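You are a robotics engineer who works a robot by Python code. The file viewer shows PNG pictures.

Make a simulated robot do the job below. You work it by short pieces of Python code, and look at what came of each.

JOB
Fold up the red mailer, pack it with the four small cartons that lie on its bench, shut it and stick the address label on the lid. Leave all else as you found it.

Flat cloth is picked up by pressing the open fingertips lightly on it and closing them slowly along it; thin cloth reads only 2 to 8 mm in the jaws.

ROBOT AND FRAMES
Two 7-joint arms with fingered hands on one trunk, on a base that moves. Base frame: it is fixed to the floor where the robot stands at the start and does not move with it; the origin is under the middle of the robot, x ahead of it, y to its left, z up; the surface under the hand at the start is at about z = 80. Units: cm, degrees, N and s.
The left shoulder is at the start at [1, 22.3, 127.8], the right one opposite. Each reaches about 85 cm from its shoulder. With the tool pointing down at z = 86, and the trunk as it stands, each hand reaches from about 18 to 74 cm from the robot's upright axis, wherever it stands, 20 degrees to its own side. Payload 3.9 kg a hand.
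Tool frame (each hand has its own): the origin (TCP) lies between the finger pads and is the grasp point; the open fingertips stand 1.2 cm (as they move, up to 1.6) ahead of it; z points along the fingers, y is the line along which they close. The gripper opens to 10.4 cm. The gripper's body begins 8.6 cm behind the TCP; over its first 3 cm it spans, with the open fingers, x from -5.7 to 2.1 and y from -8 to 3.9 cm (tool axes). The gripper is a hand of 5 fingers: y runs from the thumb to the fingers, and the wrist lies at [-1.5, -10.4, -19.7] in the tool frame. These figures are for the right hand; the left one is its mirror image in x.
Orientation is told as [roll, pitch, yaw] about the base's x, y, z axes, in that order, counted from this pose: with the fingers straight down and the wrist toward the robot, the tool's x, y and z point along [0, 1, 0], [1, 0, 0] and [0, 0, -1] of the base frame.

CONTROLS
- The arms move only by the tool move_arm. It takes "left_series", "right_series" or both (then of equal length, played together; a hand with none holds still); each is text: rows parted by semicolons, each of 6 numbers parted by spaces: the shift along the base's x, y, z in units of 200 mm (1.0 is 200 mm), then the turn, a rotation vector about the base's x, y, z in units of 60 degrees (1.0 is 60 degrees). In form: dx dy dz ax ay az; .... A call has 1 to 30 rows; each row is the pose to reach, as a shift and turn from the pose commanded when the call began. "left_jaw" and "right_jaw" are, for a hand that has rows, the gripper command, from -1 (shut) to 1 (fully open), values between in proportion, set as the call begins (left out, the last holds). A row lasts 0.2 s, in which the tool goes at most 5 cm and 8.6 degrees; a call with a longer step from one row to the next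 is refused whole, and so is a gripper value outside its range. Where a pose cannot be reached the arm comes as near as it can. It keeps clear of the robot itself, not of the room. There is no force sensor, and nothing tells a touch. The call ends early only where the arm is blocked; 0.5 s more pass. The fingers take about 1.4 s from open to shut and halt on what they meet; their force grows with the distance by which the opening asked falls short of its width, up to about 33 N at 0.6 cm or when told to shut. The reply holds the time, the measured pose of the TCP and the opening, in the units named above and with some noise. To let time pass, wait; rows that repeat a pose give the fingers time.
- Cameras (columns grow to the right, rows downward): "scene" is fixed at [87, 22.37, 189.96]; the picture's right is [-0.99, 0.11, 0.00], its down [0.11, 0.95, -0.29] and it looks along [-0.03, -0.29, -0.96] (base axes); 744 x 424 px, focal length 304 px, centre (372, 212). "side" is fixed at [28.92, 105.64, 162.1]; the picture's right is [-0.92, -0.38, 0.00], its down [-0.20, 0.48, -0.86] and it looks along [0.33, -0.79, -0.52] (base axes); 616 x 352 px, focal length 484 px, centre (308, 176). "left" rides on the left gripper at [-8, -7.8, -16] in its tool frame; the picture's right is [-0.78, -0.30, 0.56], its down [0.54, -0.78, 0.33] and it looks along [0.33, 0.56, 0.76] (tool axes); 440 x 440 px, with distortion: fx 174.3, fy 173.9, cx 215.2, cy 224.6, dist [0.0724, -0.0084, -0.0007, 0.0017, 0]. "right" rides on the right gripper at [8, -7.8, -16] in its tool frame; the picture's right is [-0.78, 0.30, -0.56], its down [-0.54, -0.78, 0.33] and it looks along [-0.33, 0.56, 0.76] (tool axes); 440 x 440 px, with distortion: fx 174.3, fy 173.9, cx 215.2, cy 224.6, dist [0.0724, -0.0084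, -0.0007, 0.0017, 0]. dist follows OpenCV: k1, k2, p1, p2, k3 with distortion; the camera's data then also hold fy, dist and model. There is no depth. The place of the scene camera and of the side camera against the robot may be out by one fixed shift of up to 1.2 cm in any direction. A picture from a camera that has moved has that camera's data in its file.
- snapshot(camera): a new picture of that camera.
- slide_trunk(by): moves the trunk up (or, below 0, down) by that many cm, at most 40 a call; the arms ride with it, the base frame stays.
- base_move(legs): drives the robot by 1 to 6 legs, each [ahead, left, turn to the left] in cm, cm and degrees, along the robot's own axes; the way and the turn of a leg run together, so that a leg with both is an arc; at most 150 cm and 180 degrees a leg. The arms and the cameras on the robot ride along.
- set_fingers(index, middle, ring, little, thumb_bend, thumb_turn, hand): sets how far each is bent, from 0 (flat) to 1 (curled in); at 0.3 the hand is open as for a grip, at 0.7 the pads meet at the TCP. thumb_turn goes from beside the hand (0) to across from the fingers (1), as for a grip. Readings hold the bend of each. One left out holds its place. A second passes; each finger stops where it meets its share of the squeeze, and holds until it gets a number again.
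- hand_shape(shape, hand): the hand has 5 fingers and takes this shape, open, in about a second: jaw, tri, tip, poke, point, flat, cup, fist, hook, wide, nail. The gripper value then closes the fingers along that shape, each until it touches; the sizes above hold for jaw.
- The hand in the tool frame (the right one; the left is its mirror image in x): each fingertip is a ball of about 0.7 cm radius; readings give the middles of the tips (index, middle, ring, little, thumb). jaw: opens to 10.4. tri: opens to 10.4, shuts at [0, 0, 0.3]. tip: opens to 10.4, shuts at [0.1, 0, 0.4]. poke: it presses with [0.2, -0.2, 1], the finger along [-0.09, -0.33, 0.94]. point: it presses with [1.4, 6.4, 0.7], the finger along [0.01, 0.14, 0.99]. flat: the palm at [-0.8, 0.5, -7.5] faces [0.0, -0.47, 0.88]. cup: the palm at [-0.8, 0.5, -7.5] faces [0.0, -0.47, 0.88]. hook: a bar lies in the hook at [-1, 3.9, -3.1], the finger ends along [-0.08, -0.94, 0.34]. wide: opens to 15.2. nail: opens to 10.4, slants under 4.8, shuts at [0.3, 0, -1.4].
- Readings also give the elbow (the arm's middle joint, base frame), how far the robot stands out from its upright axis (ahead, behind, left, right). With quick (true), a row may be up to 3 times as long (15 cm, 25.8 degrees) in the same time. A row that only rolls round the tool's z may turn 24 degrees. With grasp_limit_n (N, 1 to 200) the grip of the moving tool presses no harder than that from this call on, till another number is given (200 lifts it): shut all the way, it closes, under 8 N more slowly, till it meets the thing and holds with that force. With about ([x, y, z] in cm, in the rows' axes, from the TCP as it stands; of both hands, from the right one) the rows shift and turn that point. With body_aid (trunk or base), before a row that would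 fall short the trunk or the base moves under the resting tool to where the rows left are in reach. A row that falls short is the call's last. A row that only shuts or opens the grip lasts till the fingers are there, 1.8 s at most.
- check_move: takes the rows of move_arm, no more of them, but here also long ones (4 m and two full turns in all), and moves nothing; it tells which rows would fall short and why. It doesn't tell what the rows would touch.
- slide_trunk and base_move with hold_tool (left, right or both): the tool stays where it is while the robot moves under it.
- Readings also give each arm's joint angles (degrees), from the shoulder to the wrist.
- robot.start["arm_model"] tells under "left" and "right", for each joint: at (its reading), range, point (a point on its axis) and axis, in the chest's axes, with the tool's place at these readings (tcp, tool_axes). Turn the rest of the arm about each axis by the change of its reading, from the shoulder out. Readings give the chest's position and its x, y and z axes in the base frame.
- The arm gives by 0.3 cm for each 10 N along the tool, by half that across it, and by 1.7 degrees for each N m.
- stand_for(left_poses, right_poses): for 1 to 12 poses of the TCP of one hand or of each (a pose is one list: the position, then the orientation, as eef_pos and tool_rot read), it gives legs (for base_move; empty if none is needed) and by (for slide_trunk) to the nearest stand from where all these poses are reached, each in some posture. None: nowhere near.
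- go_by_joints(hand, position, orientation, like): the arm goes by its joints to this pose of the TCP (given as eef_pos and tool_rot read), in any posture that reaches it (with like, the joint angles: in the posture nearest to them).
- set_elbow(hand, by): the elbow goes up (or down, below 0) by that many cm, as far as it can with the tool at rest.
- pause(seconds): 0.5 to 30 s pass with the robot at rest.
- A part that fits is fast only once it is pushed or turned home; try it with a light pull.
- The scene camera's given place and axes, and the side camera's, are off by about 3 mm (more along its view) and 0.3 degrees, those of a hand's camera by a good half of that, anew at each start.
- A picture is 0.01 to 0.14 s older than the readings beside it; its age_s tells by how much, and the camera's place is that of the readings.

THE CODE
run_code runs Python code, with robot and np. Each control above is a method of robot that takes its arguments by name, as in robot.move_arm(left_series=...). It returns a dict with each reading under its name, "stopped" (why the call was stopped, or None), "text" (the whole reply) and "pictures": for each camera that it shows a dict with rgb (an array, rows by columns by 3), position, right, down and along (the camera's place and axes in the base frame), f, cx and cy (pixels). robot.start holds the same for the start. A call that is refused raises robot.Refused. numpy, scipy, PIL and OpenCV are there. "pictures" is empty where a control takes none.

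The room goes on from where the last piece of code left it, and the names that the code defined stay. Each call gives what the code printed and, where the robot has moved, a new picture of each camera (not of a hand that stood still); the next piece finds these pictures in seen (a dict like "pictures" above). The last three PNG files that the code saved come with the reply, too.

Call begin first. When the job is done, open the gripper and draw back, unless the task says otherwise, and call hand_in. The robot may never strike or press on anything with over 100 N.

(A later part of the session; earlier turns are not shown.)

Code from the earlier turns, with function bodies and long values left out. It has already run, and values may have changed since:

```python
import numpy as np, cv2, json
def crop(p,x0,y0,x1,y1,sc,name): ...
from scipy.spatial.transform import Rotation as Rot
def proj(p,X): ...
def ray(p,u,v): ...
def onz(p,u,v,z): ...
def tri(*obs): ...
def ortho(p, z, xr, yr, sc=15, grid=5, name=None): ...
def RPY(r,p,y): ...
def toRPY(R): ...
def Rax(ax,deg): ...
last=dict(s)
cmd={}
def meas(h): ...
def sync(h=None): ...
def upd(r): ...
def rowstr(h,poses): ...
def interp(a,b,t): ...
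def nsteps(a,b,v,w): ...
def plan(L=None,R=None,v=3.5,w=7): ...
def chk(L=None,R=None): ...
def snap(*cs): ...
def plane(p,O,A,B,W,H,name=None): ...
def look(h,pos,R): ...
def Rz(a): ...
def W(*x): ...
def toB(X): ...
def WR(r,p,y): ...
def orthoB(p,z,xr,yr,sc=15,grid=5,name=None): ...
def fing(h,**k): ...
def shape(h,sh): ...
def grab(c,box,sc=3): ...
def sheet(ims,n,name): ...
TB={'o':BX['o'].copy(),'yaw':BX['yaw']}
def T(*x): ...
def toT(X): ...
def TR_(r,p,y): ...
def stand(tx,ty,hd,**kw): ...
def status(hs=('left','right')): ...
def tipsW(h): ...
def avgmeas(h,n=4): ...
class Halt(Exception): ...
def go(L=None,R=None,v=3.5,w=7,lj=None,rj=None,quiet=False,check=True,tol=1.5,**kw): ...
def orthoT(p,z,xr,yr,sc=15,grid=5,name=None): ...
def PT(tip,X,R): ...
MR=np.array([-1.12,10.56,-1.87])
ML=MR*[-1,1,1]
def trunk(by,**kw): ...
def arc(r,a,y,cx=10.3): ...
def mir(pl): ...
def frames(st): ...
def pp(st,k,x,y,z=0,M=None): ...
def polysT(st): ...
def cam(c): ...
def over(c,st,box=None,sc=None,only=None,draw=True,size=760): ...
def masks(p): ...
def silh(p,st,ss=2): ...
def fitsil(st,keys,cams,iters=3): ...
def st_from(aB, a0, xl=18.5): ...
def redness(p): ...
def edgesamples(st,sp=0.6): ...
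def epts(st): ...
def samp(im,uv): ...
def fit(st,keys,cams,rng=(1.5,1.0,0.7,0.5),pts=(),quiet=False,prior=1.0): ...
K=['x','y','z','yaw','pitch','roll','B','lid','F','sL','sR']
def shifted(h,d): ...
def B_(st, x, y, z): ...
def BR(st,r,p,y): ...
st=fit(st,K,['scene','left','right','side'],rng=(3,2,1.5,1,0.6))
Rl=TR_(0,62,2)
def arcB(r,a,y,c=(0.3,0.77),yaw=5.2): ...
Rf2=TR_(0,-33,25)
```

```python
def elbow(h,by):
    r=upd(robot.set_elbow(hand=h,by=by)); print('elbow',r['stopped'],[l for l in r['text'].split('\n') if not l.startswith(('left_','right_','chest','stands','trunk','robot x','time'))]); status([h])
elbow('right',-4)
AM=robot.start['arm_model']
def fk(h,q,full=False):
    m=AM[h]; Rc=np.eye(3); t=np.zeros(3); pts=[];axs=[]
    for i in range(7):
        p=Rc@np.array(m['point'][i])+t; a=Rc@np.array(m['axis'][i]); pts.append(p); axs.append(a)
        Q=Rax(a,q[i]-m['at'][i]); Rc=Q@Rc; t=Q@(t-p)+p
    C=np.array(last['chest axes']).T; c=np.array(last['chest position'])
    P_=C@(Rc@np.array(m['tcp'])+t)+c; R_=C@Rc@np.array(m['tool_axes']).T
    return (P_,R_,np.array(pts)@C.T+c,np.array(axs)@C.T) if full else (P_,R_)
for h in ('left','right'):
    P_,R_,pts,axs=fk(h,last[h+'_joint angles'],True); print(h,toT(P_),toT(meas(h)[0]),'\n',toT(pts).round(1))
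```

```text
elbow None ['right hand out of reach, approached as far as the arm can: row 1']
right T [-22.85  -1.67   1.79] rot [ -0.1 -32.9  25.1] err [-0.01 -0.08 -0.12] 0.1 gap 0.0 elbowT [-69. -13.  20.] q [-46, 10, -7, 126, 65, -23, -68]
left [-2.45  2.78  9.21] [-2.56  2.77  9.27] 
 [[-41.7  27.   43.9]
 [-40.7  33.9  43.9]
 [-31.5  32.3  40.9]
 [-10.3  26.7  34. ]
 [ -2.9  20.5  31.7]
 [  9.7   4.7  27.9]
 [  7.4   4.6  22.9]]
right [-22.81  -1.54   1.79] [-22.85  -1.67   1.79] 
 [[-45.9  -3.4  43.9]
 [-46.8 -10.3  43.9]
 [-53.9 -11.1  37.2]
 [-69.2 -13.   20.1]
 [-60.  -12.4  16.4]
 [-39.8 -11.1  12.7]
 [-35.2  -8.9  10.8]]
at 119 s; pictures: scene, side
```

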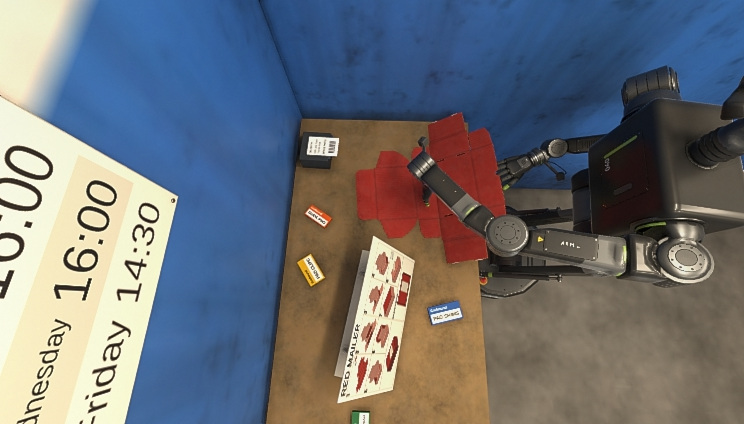

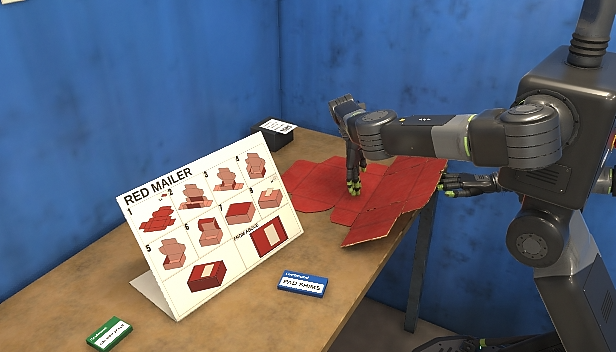

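```python
def ikpath(h,poses,q=None):
    q=np.array(last[h+'_joint angles'] if q is None else q,float); out=[]
    lo,hi=np.array(AM[h]['range']).T
    for p,R in poses:
        for it in range(12):
            P_,R_,pts,axs=fk(h,q,True); e=np.r_[(p-P_)/20,Rot.from_matrix(R@R_.T).as_rotvec()]
            if np.linalg.norm(e)<2e-3: break
            J=np.array([np.r_[np.cross(a,P_-c)/20,a] for a,c in zip(axs,pts)]).T
            q=np.clip(q+np.degrees(J.T@np.linalg.solve(J@J.T+1e-3*np.eye(6),e)),lo,hi)
        out.append((q.copy(),toT(pts),np.linalg.norm(e)))
    return out
WALL=-33.5
def go(L=None,R=None,v=3.5,w=7,lj=None,rj=None,quiet=False,check=True,tol=1.5,**kw):
    rows=plan(L,R,v,w); N=len(next(iter(rows.values())))
    if check:
        idx=sorted(set(np.linspace(0,N-1,min(N,30)).round().astype(int)))
        r=robot.check_move(**{h+'_series':rowstr(h,[rows[h][i] for i in idx]) for h in rows})
        if 'every row is in reach' not in r['text']:
            print(N,'rows;',r['text']); raise Halt('not in reach')
    i=0
    while i<N:
        n=30
        if 'right' in rows:
            ey=toT(last['right_elbow'])[1]
            if ey<-22.5:
                upd(robot.set_elbow(hand='right',by=-3)); e2=toT(last['right_elbow'])[1]; print('elbow in',round(ey,1),'->',round(e2,1)); ey=e2
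                if ey<-25: raise Halt('elbow near wall')
            pr=ikpath('right',rows['right'][i:i+30]); q0=np.array(last['right_joint angles']); n=0; trav=0
            for q,pts,e in pr:
                trav+=np.abs(q-q0).max(); q0=q
                if n>=1 and (pts[3,1]<-22.5 and pts[3,1]<ey-0.5 or trav>max(6,(ey+27)*2.2)): break
                if pts[5,1]<WALL+7 or pts[3,1]<-27: status(); raise Halt('wrist or elbow would near the wall %s'%pts[[3,5]].round(1))
                n+=1
        a={h+'_series':rowstr(h,rows[h][i:i+n]) for h in rows}
        if i==0:
            if lj is not None:a['left_jaw']=lj
            if rj is not None:a['right_jaw']=rj
        r=upd(robot.move_arm(**a,**kw))
        for h in rows: cmd[h]=rows[h][i:i+n][-1]
        i+=n
        bad=r['stopped'] or 'out of reach' in r['text'] or any(np.linalg.norm(meas(h)[0]-cmd[h][0])>tol for h in rows)
        if bad:
            print('STOPPED',r['stopped']); print([l for l in r['text'].split('\n') if not l.startswith(('left_','right_','chest','stands','trunk'))]); status(rows.keys())
            for h in rows: sync(h)
            raise Halt('stopped')
        if 'right' in rows and i<N and not quiet: print('  elbow y %.1f pred %.1f'%(toT(last['right_elbow'])[1],pr[n-1][1][3,1]),end=';')
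    if not quiet: status(rows.keys())
    return True
go(R=[PT(MR,arcB(18,a,1.5),Rf2) for a in (33,40,50,60,70,80)],v=1.6)
snap('scene','left','right','side')
st=st_from(82,0,8.5); st['yaw']=5
st=fit(st,K,['scene','left','right','side'],rng=(3,2,1.5,1,0.6)); print('crease',pp(st,'B',7.65,0),toT(tipsW('left'))[1])
sheet([over('scene',st),over('side',st,size=700)],2,'a.png')
```

```text
elbow y -14.7 pred -5.3;right T [-10.7   -0.13  10.55] rot [ -0.1 -33.   25.2] err [-0.18  0.18  0.04] 0.2 gap 0.0 elbowT [-56. -15.  13.] q [-18, 12, -14, 131, 26, -42, -19]
fit n [251, 74, 101, 274] rms 0.54 x=-0.3(0.0) y=0.7(0.0) z=8.2(0.0) yaw=4.9(0.6) pitch=82.4(0.3) roll=-0.7(0.6) B=80.3(0.7) lid=2.4(0.9) F=1.9(1.0) sL=0.4(0.2) sR=-0.2(0.3)
crease [0.73 0.79 0.61] [4.45 4.1  1.22]
at 122 s; pictures: scene, right, side, a.png
```

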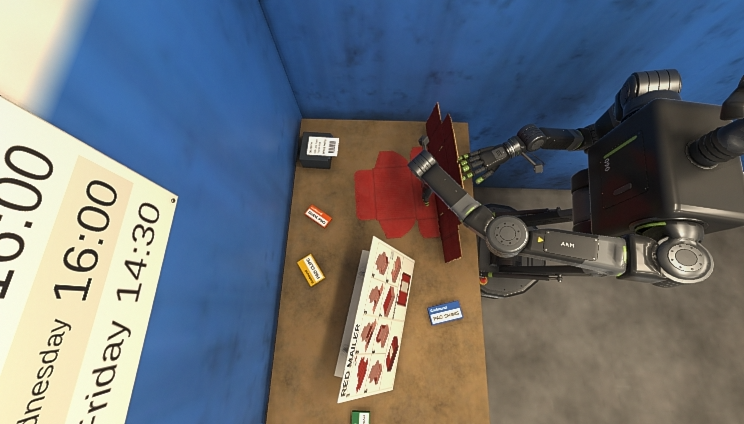

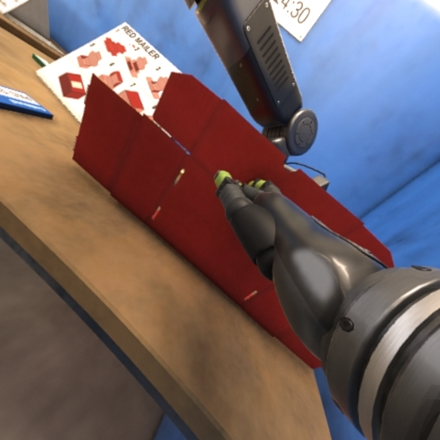

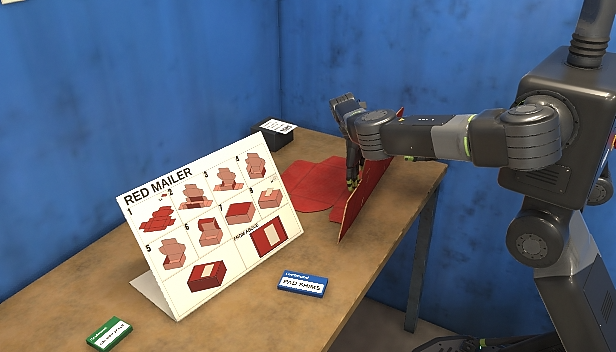

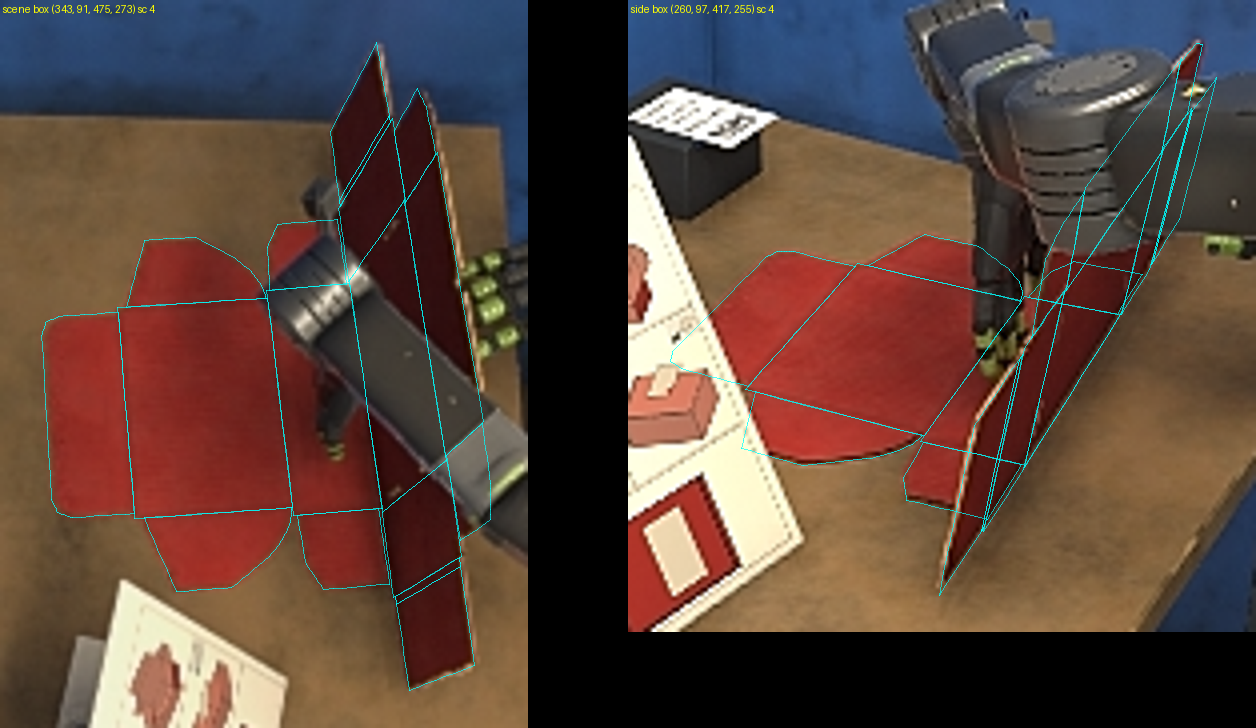

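```python
go(R=[PT(MR,arcB(18,a,1.5),Rf2) for a in (87,94)],v=1.2)
upd(robot.pause(seconds=2))
snap('scene','left','right','side')
st=st_from(96,3,9); st['yaw']=5
st=fit(st,K,['scene','right','side'],rng=(3,2,1.5,1,0.6))
go(R=[PT(MR,arcB(18,a,1.5),Rf2) for a in (85,75,65,55,45,38)],v=2)
snap('scene','left','right','side')
st=st_from(60,0,9); st['yaw']=5
st=fit(st,K,['scene','left','right','side'],rng=(4,3,2,1.5,1,0.6))
sheet([over('scene',st),over('side',st,size=700)],2,'a.png')
```

```text
right T [-6.15  0.1  10.67] rot [ -0.2 -33.1  25.2] err [ 0.01  0.02 -0.07] 0.2 gap 0.0 elbowT [-51. -17.  12.] q [-9, 13, -17, 125, 24, -43, -14]
fit n [249, 186, 247] rms 0.50 x=1.6(0.0) y=0.9(0.0) z=7.8(0.0) yaw=6.5(0.8) pitch=96.3(0.3) roll=0.8(0.9) B=97.6(0.8) lid=-0.1(1.1) F=0.5(1.0) sL=0.2(0.2) sR=-1.0(0.5)
  elbow y -18.8 pred -18.7;right T [-21.55  -1.18   3.97] rot [ -0.1 -33.   25.1] err [-0.01  0.14  0.11] 0.1 gap 0.0 elbowT [-67. -21.  20.] q [-41, 25, -17, 130, 24, -14, -19]
fit n [243, 72, 58, 155] rms 0.67 x=-2.8(0.1) y=0.5(0.0) z=6.9(0.1) yaw=5.1(0.2) pitch=62.9(0.4) roll=-0.7(0.2) B=65.4(0.7) lid=-0.7(0.9) F=1.9(1.5) sL=1.1(0.4) sR=1.3(0.4)
at 129 s; pictures: scene, right, side, a.png
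```

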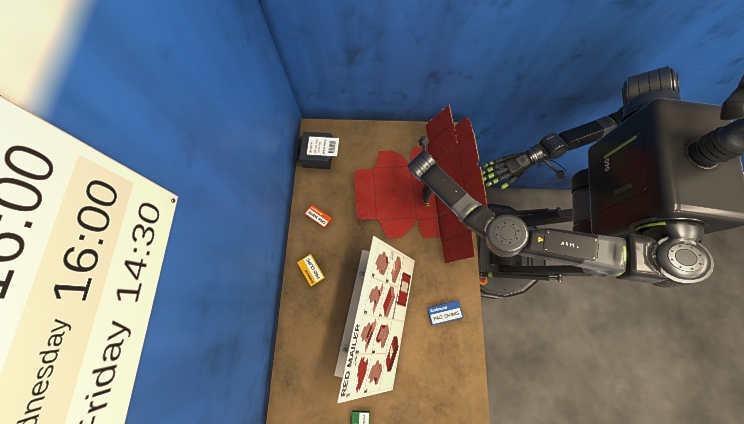

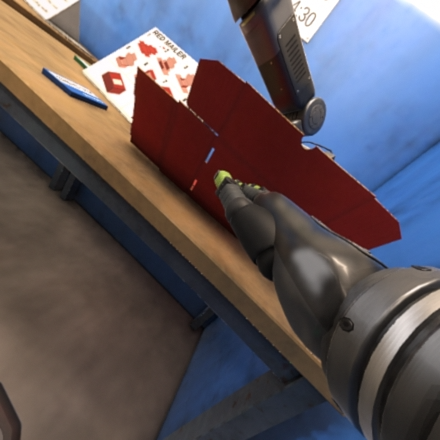

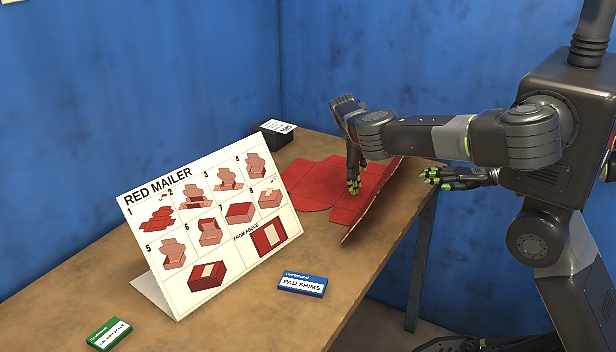

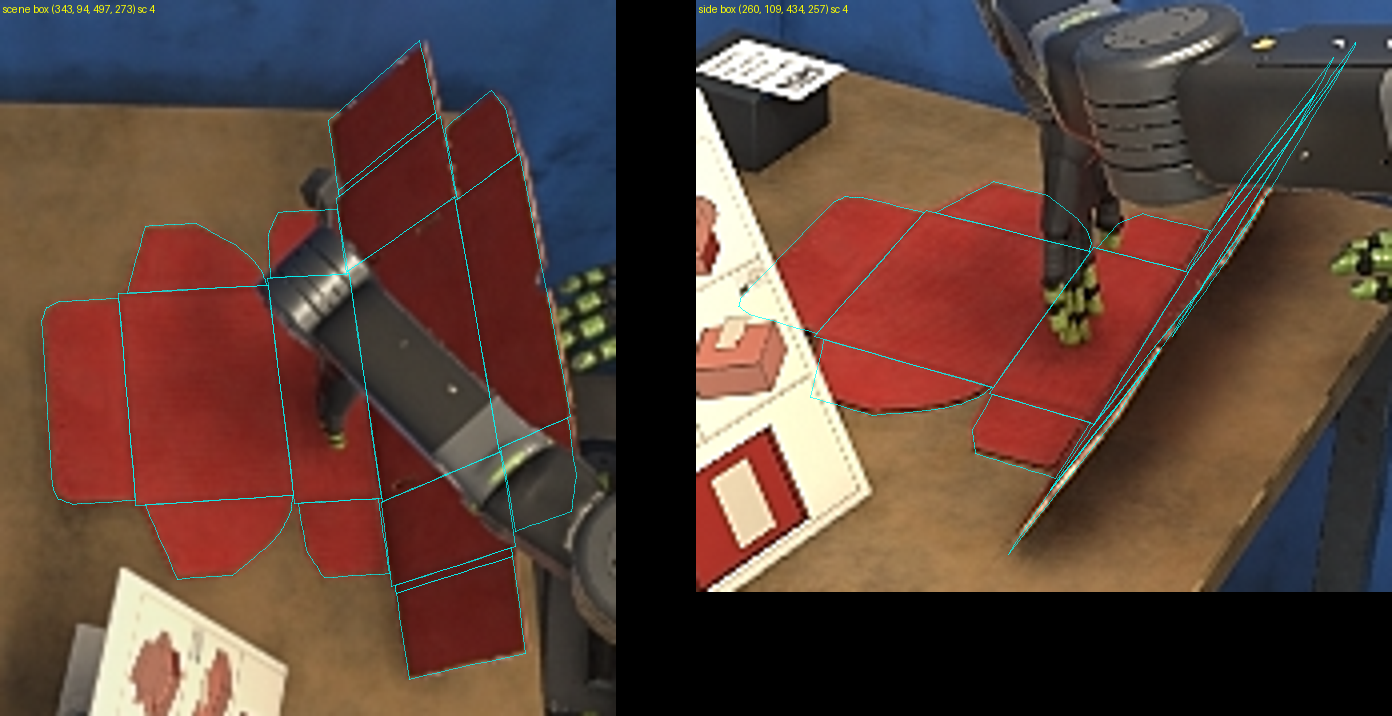

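```python
go(L=[PT(ML,T(4.0,4,4),Rl),PT(ML,T(4.0,4,13),TR_(0,58,2))])
stand(-52,14,-8); status()
go(R=PT(MR,T(-26,-2,5),TR_(0,-25,12)))
snap('scene','left','right','side')
st=fit(st,K,['scene','left','right','side'],rng=(2,1.5,1,0.6)); print('crease',pp(st,'B',7.65,0),toT(tipsW('left'))[1])
```

```text
left T [-3.08  2.68 21.11] rot [ 0.3 57.1  2.5] err [0.06 0.05 0.15] 0.9 gap 9.63 elbowT [-8. 30. 40.] q [82, 5, -81, 59, 97, -101, 66]
stop None robot at T [-52.36  13.45] -7.8999999999999995 out [59.2, 33.3, 30.3, 42.7]
left T [-10.68   4.24  21.25] rot [ 0.3 57.1  2.5] err [0. 0. 0.] 0.0 gap 9.63 elbowT [-16.  32.  40.] q [82, 5, -81, 59, 97, -102, 66]
right T [-29.08   0.37   3.82] rot [  0.  -33.   25.1] err [0. 0. 0.] 0.0 gap 0.0 elbowT [-74. -19.  20.] q [-41, 25, -17, 130, 24, -14, -18]
right T [-34.88  -2.66  -1.17] rot [ -0.3 -24.9  11.9] err [-0.06  0.07 -0.01] 0.4 gap 0.0 elbowT [-80. -12.  23.] q [-54, 12, -10, 127, 17, -11, -20]
fit n [243, 128, 93, 198] rms 0.69 x=-2.8(0.0) y=0.5(0.0) z=6.8(0.0) yaw=5.0(0.2) pitch=62.0(0.3) roll=-0.6(0.2) B=64.8(0.6) lid=-1.0(0.8) F=1.2(0.9) sL=1.4(0.3) sR=1.0(0.4)
crease [0.73 0.8  0.05] [-3.19  5.71 13.25]
at 134 s; pictures: scene, right, left, side
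```

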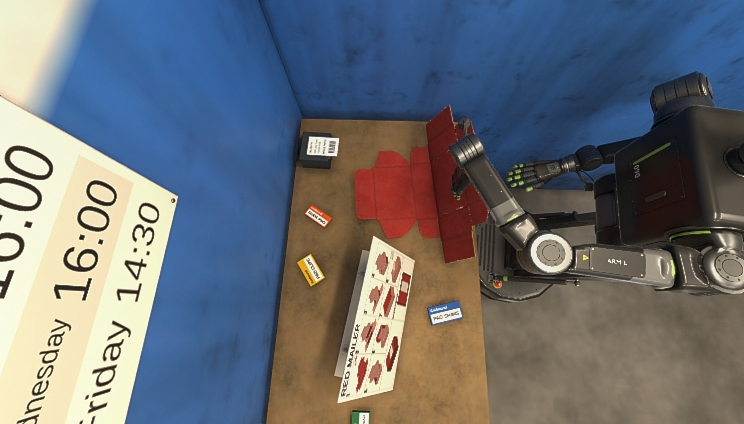

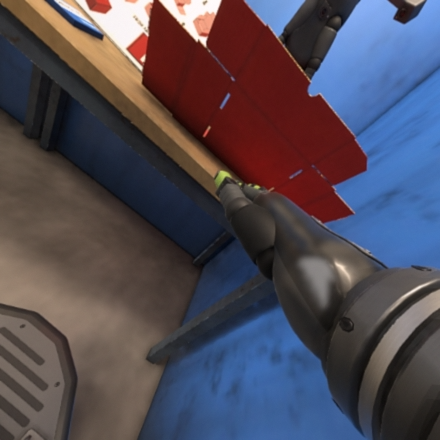

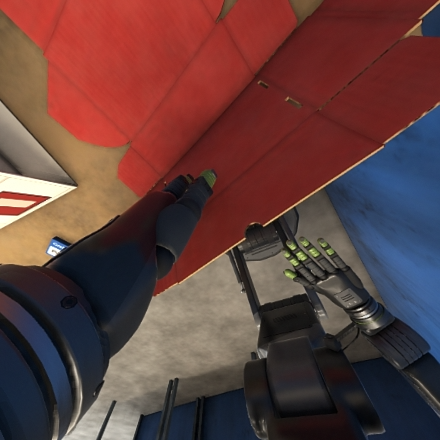

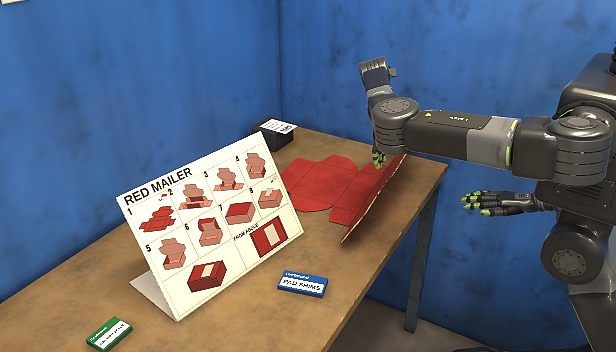

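```python
def arcN(r,a,y,off,c=(0.73,0.8),yaw=5.0):
    a=np.radians(a); return T(np.array([c[0],c[1],0.1])+Rz(yaw)@np.array([-r*np.cos(a)+off*np.sin(a),y,r*np.sin(a)+off*np.cos(a)]))
go(L=[PT(ML,arcN(12.5,a,3,0.85),TR_(0,12+a*0.74,2)) for a in (64,55,45,35,25,15,7,2)],v=1.5)
go(L=PT(ML,arcN(12.5,0,3,0.5),TR_(0,12,2)),v=1)
snap('scene','left','right','side')
st=dict(x=-6.9,y=0.1,yaw=5,B=60); K2=['x','y','yaw','B','lid','F']
st=fit(st,K2,['scene','left','right','side'],rng=(4,3,2,1.5,1,0.6)); print(toT(tipsW('left'))[1])
sheet([over('scene',st),over('side',st,size=700)],2,'a.png')
```

```text
left T [-22.56   1.46   1.92] rot [-0.2 13.6  2. ] err [ 0.05  0.25 -0.11] 0.2 gap 9.63 elbowT [-18.  30.  32.] q [70, 1, -110, 100, 45, -86, 119]
left T [-22.81   1.37   0.98] rot [-0.1 11.6  2.1] err [-0.15  0.16  0.01] 0.4 gap 9.63 elbowT [-19.  30.  31.] q [69, 0, -111, 99, 42, -86, 121]
fit n [173, 43, 89, 204] rms 0.70 x=-7.0(0.0) y=0.0(0.0) yaw=5.4(0.1) B=57.5(0.5) lid=2.7(0.8) F=4.8(1.4)
[-11.84   2.75   0.9 ]
at 140 s; pictures: scene, left, side, a.png
```

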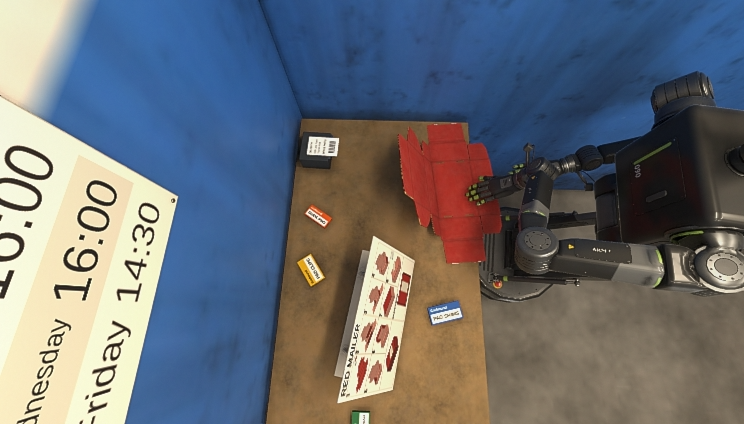

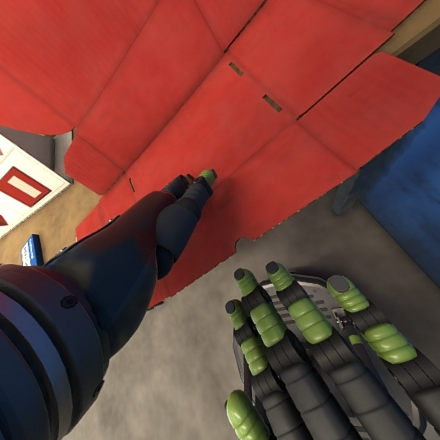

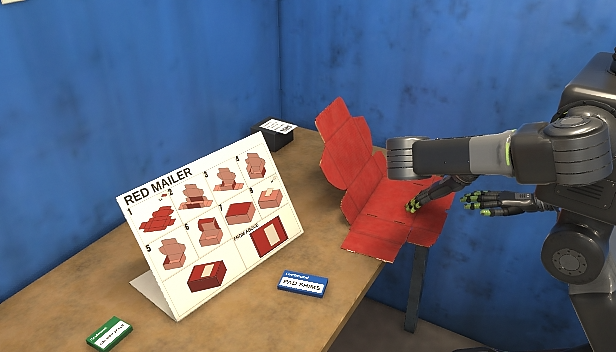

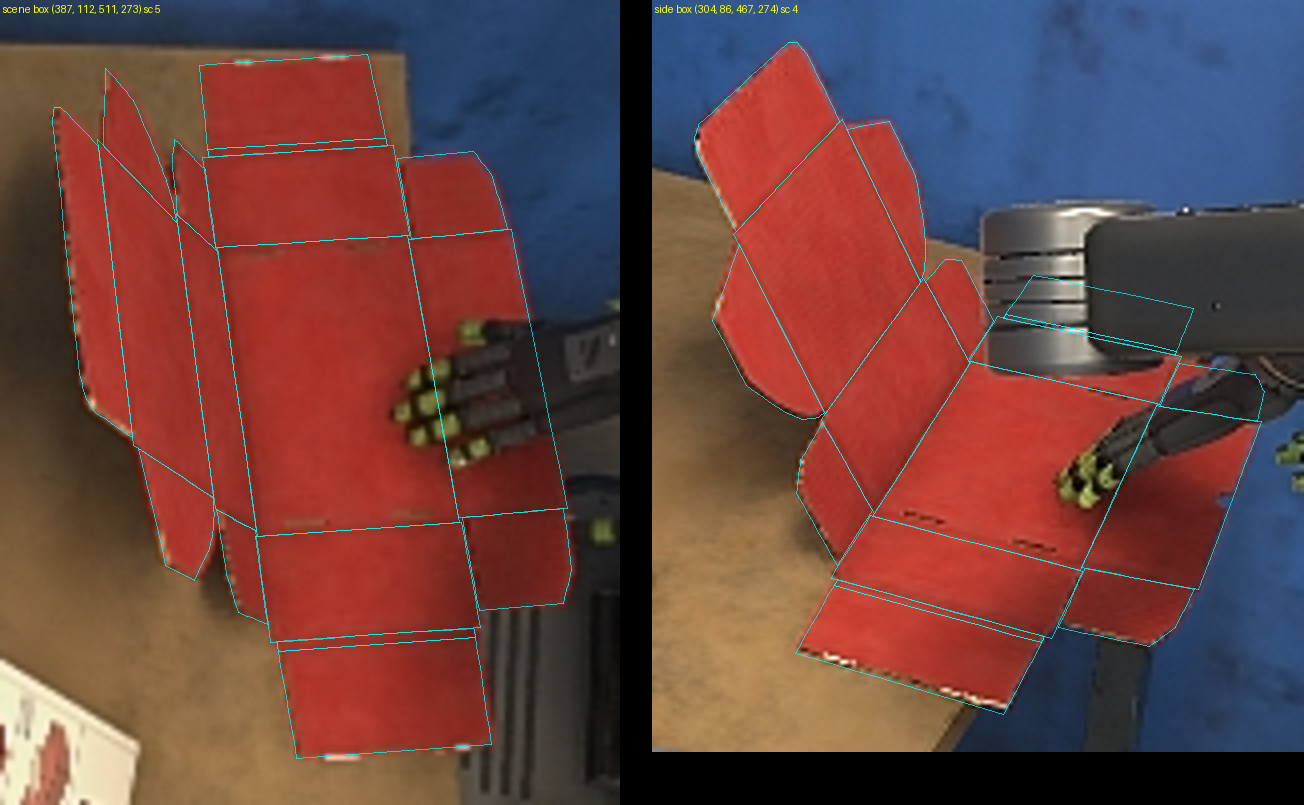

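```python
HD=np.array([0,0.88,0.47]);HD/=np.linalg.norm(HD); HN=np.array([0,-HD[2],HD[1]])
def RDN(d,n,yaw=0):
    d=np.array(d,float);d/=np.linalg.norm(d); n=np.array(n,float); n-=d*(n@d); n/=np.linalg.norm(n)
    return Rz(TB['yaw']+yaw)@np.array([d,n,np.cross(d,n)]).T@np.array([HD,HN,np.cross(HD,HN)])
MCP=np.array([[0.9,2.7,-6.2],[-1.1,2.9,-6.1],[-3.0,2.6,-6.4],[-4.7,1.9,-6.9]])
def handsph(h,tips=None):
    tips=np.array(last[h+'_fingertips'] if tips is None else tips,float)*([-1,1,1] if h=='left' else [1,1,1]); S=[]
    def cap(nm,a,b,r0,r1,n):
        for t in np.linspace(0,1,n): S.append((nm,np.array(a)+(np.array(b)-np.array(a))*t,r0+(r1-r0)*t))
    for i,nm in enumerate(['idx','mid','ring','lit']):
        a=MCP[i];b=tips[i];d=np.linalg.norm(b-a); l1=[3.9,4.3,4.0,3.2][i]; l2=[3.9,4.5,4.2,3.3][i]
        if d<6.0: l2*=0.8
        u=(b-a)/d; nrm=np.array([0,u[2],-u[1]]); nrm/=np.linalg.norm(nrm)
        x=np.clip((l1*l1-l2*l2+d*d)/(2*d),-l1,l1); hh=np.sqrt(max(l1*l1-x*x,0)); m=a+u*x+nrm*hh
        cap(nm+'1',a,m,1.1,0.9,4); cap(nm+'2',m,m+(b-m)*0.7,0.9,0.75,4); S.append((nm+'T',b,0.75))
        cap('palm',a-HD*1.0,[a[0]*0.7-0.4,-4,-11.3],1.3,1.9,6)
    tb=np.array([1.0,-3.3,-9.8]); cap('th1',tb,tb+(tips[4]-tb)*0.45,1.9,1.4,4); cap('th2',tb+(tips[4]-tb)*0.55,tb+(tips[4]-tb)*0.9,1.1,0.85,4); S.append(('thT',tips[4],0.8))
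    cap('wrist',[-1.5,-5.3,-12.9],[-1.5,-7.6,-16],3.0,3.6,3); S.append(('house',np.array([-1.5,-10.4,-19.7]),4.9))
    cap('cam',[2,-7.6,-16],[8,-7.8,-16],0.8,0.8,4); S.append(('cam',np.array([8.5,-8.5,-17]),2.3))
    return [s_[0] for s_ in S],np.array([s_[1] for s_ in S])*([-1,1,1] if h=='left' else [1,1,1]),np.array([s_[2] for s_ in S])
def polydist(X,V):
    n=np.cross(V[1]-V[0],V[2]-V[0]);n/=np.linalg.norm(n); h=(X-V[0])@n; ins=np.ones(len(X),bool); best=np.full(len(X),1e9)
    for i in range(len(V)):
        a,b=V[i],V[(i+1)%len(V)]; e=b-a; ins&=(np.cross(e,X-a)@n)>=0
        t=np.clip((X-a)@e/(e@e),0,1); best=np.minimum(best,np.linalg.norm(X-a-t[:,None]*e,axis=1))
    return np.where(ins,np.abs(h),best)
CARD=toT(np.array([[70.7,8.3,80],[83.9,47.9,80],[98.4,43.1,106.5],[85.1,3.3,106.5]]))
def armsph(h,pose,tips=None,q=None):
    nm,X,r=handsph(h,tips); X=toT(pose[0]+X@pose[1].T)
    if q is not None:
        pts=toT(fk(h,q,True)[2]); A=np.linspace(pts[5],pts[3],9)[1:]; Bq=np.linspace(pts[3],pts[1],7)[1:-2]
        X=np.vstack([X,A,Bq]); r=np.r_[r,np.linspace(3.8,5.5,8),[5.5]*4]; nm=nm+['fore']*8+['upper']*4
    return nm,X,r
def clear(h,pose,st=None,tips=None,q=None,other=None,lim=1.5,skip=()):
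    nm,X,r=armsph(h,pose,tips,q); D={}
    D['card']=polydist(X,CARD)-r; D['wall']=X[:,1]-WALL-r
    D['table']=np.where(X[:,0]>-14.3,X[:,2],np.hypot(X[:,0]+14.3,np.maximum(X[:,2],0)))-r
    if st is not None:
        for k,V in polysT(st).items():
            if k not in skip: D[k]=polydist(X,V)-r-0.1
    if other is not None:
        n2,X2,r2=other; D['other']=(np.linalg.norm(X[:,None]-X2[None],axis=2)-r2[None]).min(1)-r
    out=[]
    for k,d in D.items():
        l=lim if k not in('card','wall','other') else max(lim,4)
        parts={}
        for i in np.argsort(d):
            if d[i]<l and nm[i] not in parts and len(parts)<3: parts[nm[i]]=d[i]
        if parts: out.append(k+':'+','.join('%s %.1f'%x for x in parts.items()))
    return ' | '.join(out)
def sim(h,poses,sts=None,tips=None,other=None,lim=1.5,skip=(),start=None):
    cur=start or cmd[h]; q=None
    for i,p in enumerate(poses):
        k=nsteps(cur,p,4,8); pr=ikpath(h,[interp(cur,p,(j+1)/k) for j in range(k)],q); q=pr[-1][0]; cur=p
        s_=sts[i] if isinstance(sts,list) else sts
        print(i,'q',q.round().astype(int).tolist(),'e%.2f'%pr[-1][2],'el',pr[-1][1][3].round(0),clear(h,p,s_,tips,q,other,lim,skip))
def now(h): return armsph(h,meas(h),None,last[h+'_joint angles'])
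def lidpush(a,tilt,off,r=14.5,y=9.5):
    c,s_=np.cos(np.radians(a)),np.sin(np.radians(a)); n=np.array([-s_,0,c]); t=np.radians(tilt)
    d=np.array([0,-1,0])*np.cos(t)-n*np.sin(t)
    X=np.array([7.65+r*c,y,0.15+r*s_])-n*off
    return PT(ML,B_(st,*X),RDN(d,n,st['yaw']))
Lp=[PT(ML,T(-12,8,8),TR_(0,5,-10)),PT(ML,T(-6,22,16),TR_(0,-15,-45)),lidpush(75,25,5,y=24),lidpush(58,16,4.2,y=21),lidpush(58,12,3.8),lidpush(70,8,1.5),lidpush(90,0,0.9),lidpush(105,0,0.9),lidpush(122,0,0.9)]
Rp=PT(MR,B_(st,0,-3,0.5),BR(st,0,0,8))
sim('left',Lp,[st]*5+[dict(st,B=a) for a in (70,90,105,122)],other=armsph('right',Rp))
sim('right',[PT(MR,T(-18,-4,6),BR(st,0,-10,8)),Rp],dict(st,B=122,lid=12))
```

```text
0 q [79, 13, -115, 123, 36, -88, 119] e0.00 el [-16.  37.  37.] other:th1 2.5,palm 3.5
1 q [102, 68, -142, 131, -7, -25, 89] e0.00 el [-31.  63.  45.] 
2 q [76, 43, -136, 55, 42, 80, 144] e0.00 el [-22.  53.  37.] 
3 q [71, 34, -139, 40, 47, 94, 164] e0.37 el [-23.  40.  24.] 
4 q [66, 15, -140, 20, 55, 96, 172] e0.43 el [-18.  46.  37.] card:house 2.3,wrist 3.5 | wL:palm 0.9,mid1 1.1,idx1 1.1
5 q [69, 17, -143, 25, 52, 97, 159] e0.00 el [-19.  40.  31.] lid:ringT 0.8,idxT 1.0,ring2 1.0 | wL:mid1 -0.4,idx1 -0.3,palm -0.1
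6 q [78, 21, -147, 43, 43, 93, 133] e0.00 el [-17.  42.  35.] lid:ringT 0.3,idxT 0.6,mid2 0.7 | wL:mid1 0.2,litT 0.2,idx1 0.3
7 q [84, 26, -147, 62, 38, 79, 113] e0.00 el [-17.  45.  39.] lid:ringT 0.3,idxT 0.6,mid2 0.7 | wL:mid1 0.2,litT 0.2,idx1 0.3
8 q [87, 31, -147, 76, 34, 64, 93] e0.00 el [-18.  48.  41.] lid:ringT 0.3,idxT 0.6,mid2 0.7 | wL:mid1 0.2,litT 0.2,idx1 0.3
0 q [-33, 7, -5, 136, 14, -56, -15] e0.00 el [-71. -10.  16.] 
1 q [-7, 1, -9, 115, 8, -71, -12] e0.00 el [-56.  -9.  11.] table:midT -0.1,idxT 0.0,ringT 0.2 | base:midT -0.4,idxT -0.2,ringT -0.0
at 140 s; pictures: none, as the robot has not moved
```

```python
def lidpush(a,ah,tilt,off,r=15.5,y=10.5):
    c,s_=np.cos(np.radians(a)),np.sin(np.radians(a)); n=np.array([-s_,0,c]); t=np.radians(tilt)
    nh=np.array([-np.sin(np.radians(ah)),0,np.cos(np.radians(ah))])
    d=np.array([0,-1,0])*np.cos(t)-nh*np.sin(t)
    X=np.array([7.65+r*c,y,0.15+r*s_])-n*off
    return PT(ML,B_(st,*X),RDN(d,nh,st['yaw']))
Lp=[PT(ML,T(-12,8,8),TR_(0,5,-10)),PT(ML,T(-6,22,16),TR_(0,-15,-45)),lidpush(70,130,30,5,r=17,y=24),lidpush(58,110,20,7.5,r=18,y=21),lidpush(58,110,16,7,r=18),lidpush(70,110,12,4.5,r=17),lidpush(90,110,4,2),lidpush(105,110,0,1.1),lidpush(122,122,0,0.9)]
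sim('left',Lp,[st]*5+[dict(st,B=a) for a in (70,90,105,122)],other=armsph('right',Rp))
r=chk(L=Lp)
```

```text
0 q [79, 13, -115, 123, 36, -88, 119] e0.00 el [-16.  37.  37.] other:th1 2.5,palm 3.5
1 q [102, 68, -142, 131, -7, -25, 89] e0.00 el [-31.  63.  45.] 
2 q [51, 35, -84, 29, 8, 84, 104] e0.00 el [-24.  49.  26.] card:litT 3.0,lit2 3.4
3 q [58, 21, -88, 4, 1, 99, 129] e0.45 el [-24.  53.  30.] card:lit1 -0.8,ring1 -0.7,ring2 -0.7
4 q [61, 8, -84, 2, -6, 97, 131] e0.40 el [-22.  47.  28.] card:palm -0.4,house 0.2,wrist 0.9
5 q [61, 14, -85, 7, -8, 94, 132] e0.00 el [-19.  38.  29.] wL:th2 0.0,thT 0.1,idx1 1.3
6 q [61, 36, -87, 53, -12, 75, 136] e0.00 el [-22.  50.  30.] lid:idxT 1.1 | wL:th2 -0.3,thT -0.3,idx1 0.2
7 q [60, 41, -89, 65, -14, 71, 137] e0.00 el [-23.  52.  31.] lid:idxT 0.9,ringT 0.9,midT 0.9 | wL:idx1 0.3,mid1 0.5,idx2 0.5
8 q [57, 47, -89, 79, -19, 59, 127] e0.00 el [-26.  55.  31.] lid:ringT 0.6,midT 0.7,idxT 0.9 | wL:mid1 0.3,litT 0.3,idx1 0.3
left hand would fall short: row 4, 5, 6 (row 4: the arm is stretched; short by 4.0 cm and 19.0 degrees; another posture of the arm reaches the last pose; with body_aid the robot looks for a place from which the rows are in reach)
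left fingertips at the last pose, as now bent (base frame): [[51.0, -6.0, 95.7], [52.3, -7.3, 93.9], [53.4, -6.2, 91.8], [54.7, -3.8, 90.0], [49.8, -1.4, 98.2]]
at 140 s; pictures: scene, side
```

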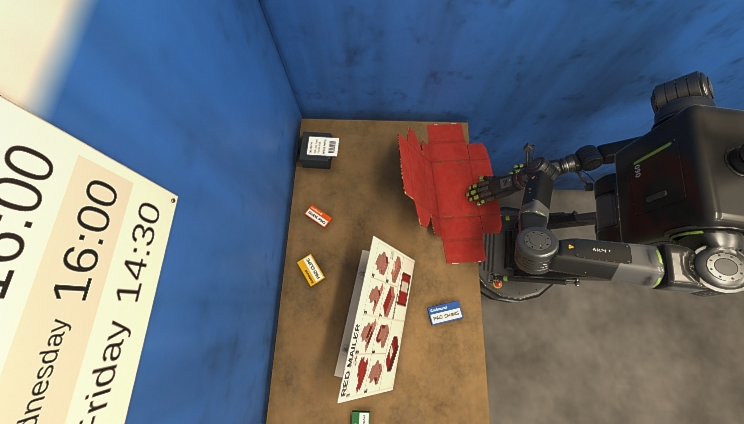

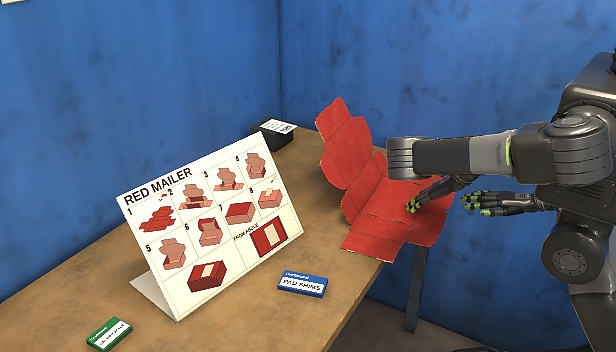

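```python
def RYZ(y,z,yaw=0):
    z=np.array(z,float);z/=np.linalg.norm(z); y=np.array(y,float); y-=z*(y@z); y/=np.linalg.norm(y)
    return Rz(TB['yaw']+yaw)@np.array([np.cross(y,z),y,z]).T
CL=np.array([1.13,0.7,0.45])
tipsC=np.array([[-0.6,0.8,0.4],[1.13,0.7,0.45],[2.7,0.85,0],[4.15,1.1,-1.2],[-4.1,5.7,-4.65]])
def lidpush(a,ah,t,off,r=16.5,y=12.5):
    c,s_=np.cos(np.radians(a)),np.sin(np.radians(a)); n=np.array([-s_,0,c]); t=np.radians(t); Y=np.array([0,1.,0])
    nh=np.array([-np.sin(np.radians(ah)),0,np.cos(np.radians(ah))])
    X=np.array([7.65+r*c,y,0.15+r*s_])-n*off
    return PT(CL,B_(st,*X),RYZ(-nh*np.cos(t)+Y*np.sin(t),-Y*np.cos(t)-nh*np.sin(t),st['yaw']))
Lp=[PT(ML,T(-12,8,8),TR_(0,5,-10)),PT(ML,T(-6,22,14),TR_(-30,-10,-20)),lidpush(58,62,15,2,y=20.5),lidpush(58,62,12,2),lidpush(70,70,10,0.9),lidpush(90,85,10,0.9),lidpush(105,92,10,1.2),lidpush(122,98,10,1.6)]
sim('left',Lp,[st]*4+[dict(st,B=a) for a in (70,90,105,122)],tips=tipsC,other=armsph('right',Rp))
r=chk(L=Lp)
```

```text
0 q [79, 13, -115, 123, 36, -88, 119] e0.00 el [-16.  37.  37.] other:th1 2.5,palm 3.5
1 q [81, 70, -124, 130, -10, -25, 120] e0.00 el [-32.  64.  41.] 
2 q [50, 50, -74, 88, 4, -11, 172] e0.00 el [-28.  57.  30.] card:thT 2.6,mid1 2.7,mid2 2.7
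3 q [52, 40, -76, 83, 4, -13, 171] e0.00 el [-25.  52.  28.] wL:th1 0.8,palm 0.9,th2 1.3
4 q [41, 42, -64, 94, -9, -16, 170] e0.00 el [-28.  53.  25.] lid:midT 1.3,idxT 1.4 | wL:litT 0.4,ringT 0.4,midT 0.4
5 q [20, 37, -45, 103, -34, -14, 168] e0.00 el [-36.  53.  19.] lid:midT 1.3 | wL:litT 0.1,lit2 0.2,lit1 0.3
6 q [7, 31, -35, 107, -49, -8, 166] e0.00 el [-41.  50.  16.] lid:midT 1.5 | wL:litT 0.0,lit2 0.1,lit1 0.1
7 q [-8, 17, -20, 108, -62, 7, 160] e0.00 el [-50.  45.  12.] wL:litT -0.1,lit1 -0.1,lit2 -0.1
every row is in reach
left fingertips at the last pose, as now bent (base frame): [[60.3, -1.1, 98.4], [61.9, -1.3, 96.4], [61.1, -1.2, 93.9], [59.2, -0.3, 91.4], [55.8, 0.6, 100.6]]
at 140 s; pictures: scene, side
```

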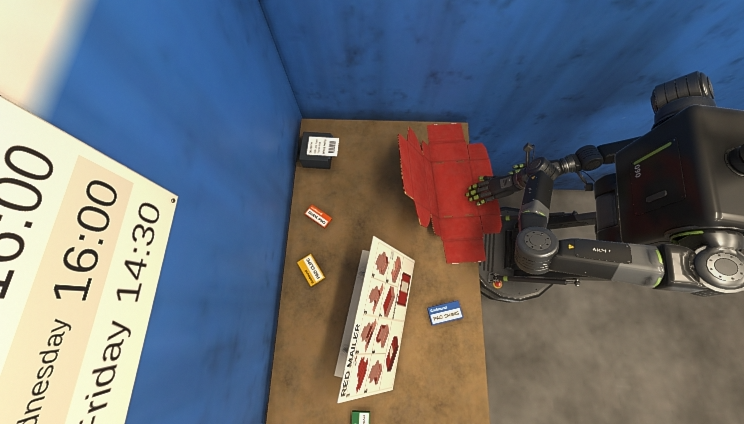

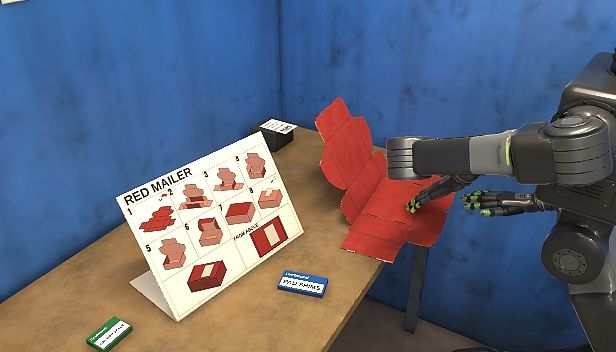

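```python
go(L=[PT(ML,T(-11.8,3,5),TR_(0,12,0)),PT(ML,T(-10,12,10),TR_(0,5,-10)),PT(ML,T(-4,24,16),TR_(-30,-10,-20))])
def setf(h,n=3,**k):
    names=['index','middle','ring','little','thumb_bend','thumb_turn']
    for i in range(n):
        fing(h,**k)
        if all(abs(last[h+'_bend'][names.index(a)]-b)<0.04 for a,b in k.items()): break
    print(h,last[h+'_bend'],last[h+'_fingertips'])
setf('left',index=0.68,middle=0.68,ring=0.68,little=0.55)
snap('scene','left','right','side')
st=fit(st,K2,['scene','left','right','side'],rng=(2,1.5,1,0.6))
Rp=PT(MR,B_(st,0,-3,0.45),BR(st,0,0,5))
go(R=[PT(MR,T(-20,-4,6),BR(st,0,-12,5)),PT(MR,B_(st,0,-3,3),BR(st,0,0,5))]); go(R=Rp,v=1); print(toT(tipsW('right')))
```

```text
left T [-14.17  26.13  12.79] rot [-30.2  -9.9 -20. ] err [ 0.08  0.43 -0.33] 0.2 gap 9.63 elbowT [-34.  65.  42.] q [80, 75, -118, 128, 5, -18, 105]
left [0.65, 0.68, 0.68, 0.55, 0.33, 0.08] [[-0.62, 1.18, 0.58], [1.07, 1.01, 0.41], [2.72, 1.19, 0.02], [4.84, 2.87, -1.17], [-4.08, 5.75, -4.65]]
fit n [167, 183, 99, 208] rms 0.74 x=-7.2(0.0) y=-0.2(0.0) yaw=5.4(0.1) B=55.9(0.5) lid=4.0(0.7) F=-0.6(0.9)
  elbow y -9.7 pred -9.4;  elbow y -14.4 pred -7.1;right T [-17.52  -4.05   1.13] rot [ 0.   0.  10.4] err [-0.06 -0.09  0.  ] 0.0 gap 0.0 elbowT [-55. -15.  12.] q [-3, 12, -19, 119, 8, -74, 5]
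right T [-17.62  -3.9   -1.16] rot [ 0.  -0.5 10.4] err [-0.16  0.05  0.26] 0.5 gap 0.0 elbowT [-56. -15.  12.] q [-5, 12, -19, 116, 7, -69, 5]
[[ -8.6   -1.09   1.03]
 [ -6.97  -3.01   1.03]
 [ -7.38  -5.26   1.26]
 [ -9.16  -7.9    2.65]
 [-12.83   0.96   3.47]]
at 150 s; pictures: scene, right, left, side
```

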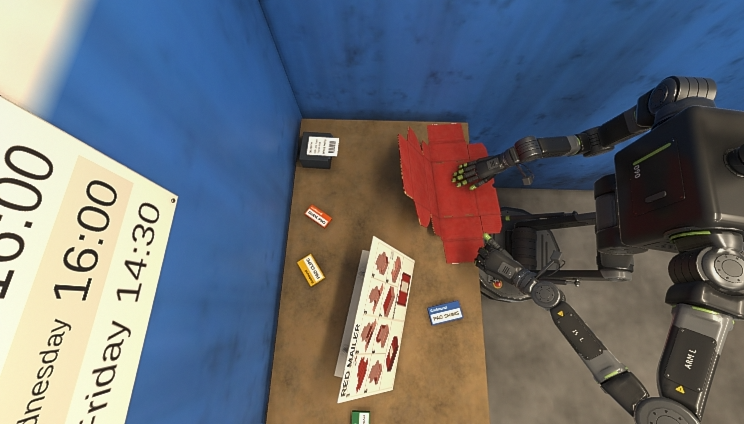

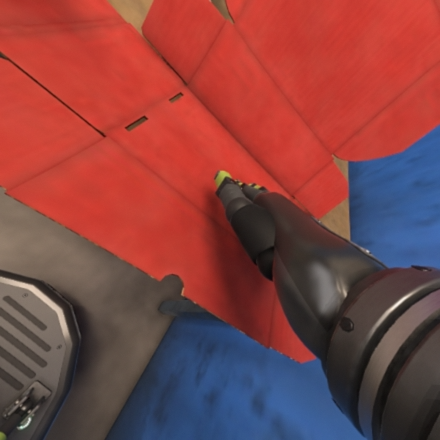

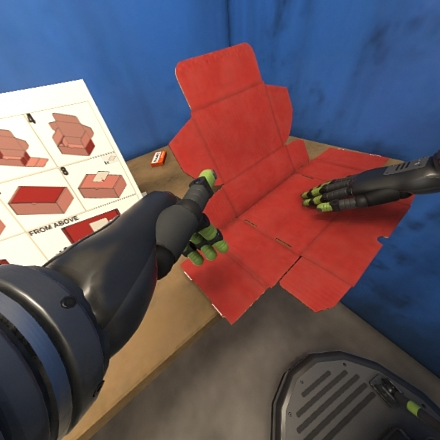

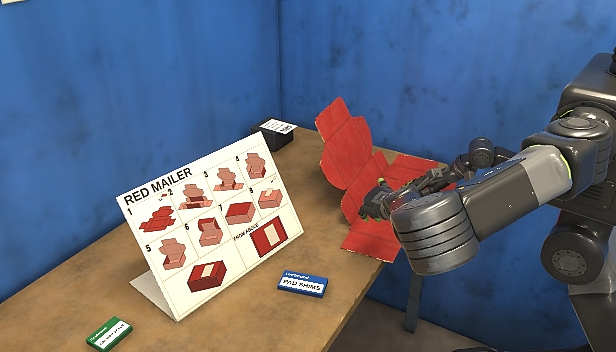

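```python
go(L=[lidpush(75,72,15,1.5,y=21.5),lidpush(58,68,15,2.3,y=20.2)],v=2.5)
go(L=[lidpush(58,66,12,2.3)],v=1.5)
snap('side','left'); i1=over('left',st,size=600,draw=False)
go(L=[lidpush(70,72,10,0.9),lidpush(80,78,10,0.9),lidpush(92,85,10,0.9)],v=1.2)
snap('scene','left','right','side')
K3=K2+['wL']
s1=fit(dict(st,B=86,lid=6),K3,['scene','left','right','side'],rng=(3,2,1.5,1,0.6))
sheet([i1,over('side',s1,size=700)],2,'a.png')
```

```text
left T [ 8.87 22.19 14.04] rot [-84.3  21.3  21.2] err [ 0.    0.29 -0.23] 0.3 gap 6.29 elbowT [-30.  55.  25.] q [36, 45, -56, 87, 13, -9, 147]
left T [ 9.7  14.46 14.14] rot [-85.   23.5  18.6] err [ 0.05  0.18 -0.13] 0.3 gap 6.29 elbowT [-27.  51.  23.] q [41, 36, -59, 83, 16, -13, 145]
left T [-1.16 13.35 17.78] rot [-89.1   4.8  15.4] err [-0.07  0.05 -0.08] 0.1 gap 6.3 elbowT [-39.  50.  16.] q [13, 32, -36, 104, -10, -12, 136]
fit n [99, 104, 37, 183] rms 0.91 x=-7.2(0.0) y=-0.1(0.1) yaw=6.6(0.1) B=87.3(0.5) lid=5.0(0.8) F=1.3(1.6) wL=1.9(1.3)
at 158 s; pictures: scene, right, left, side, a.png
```

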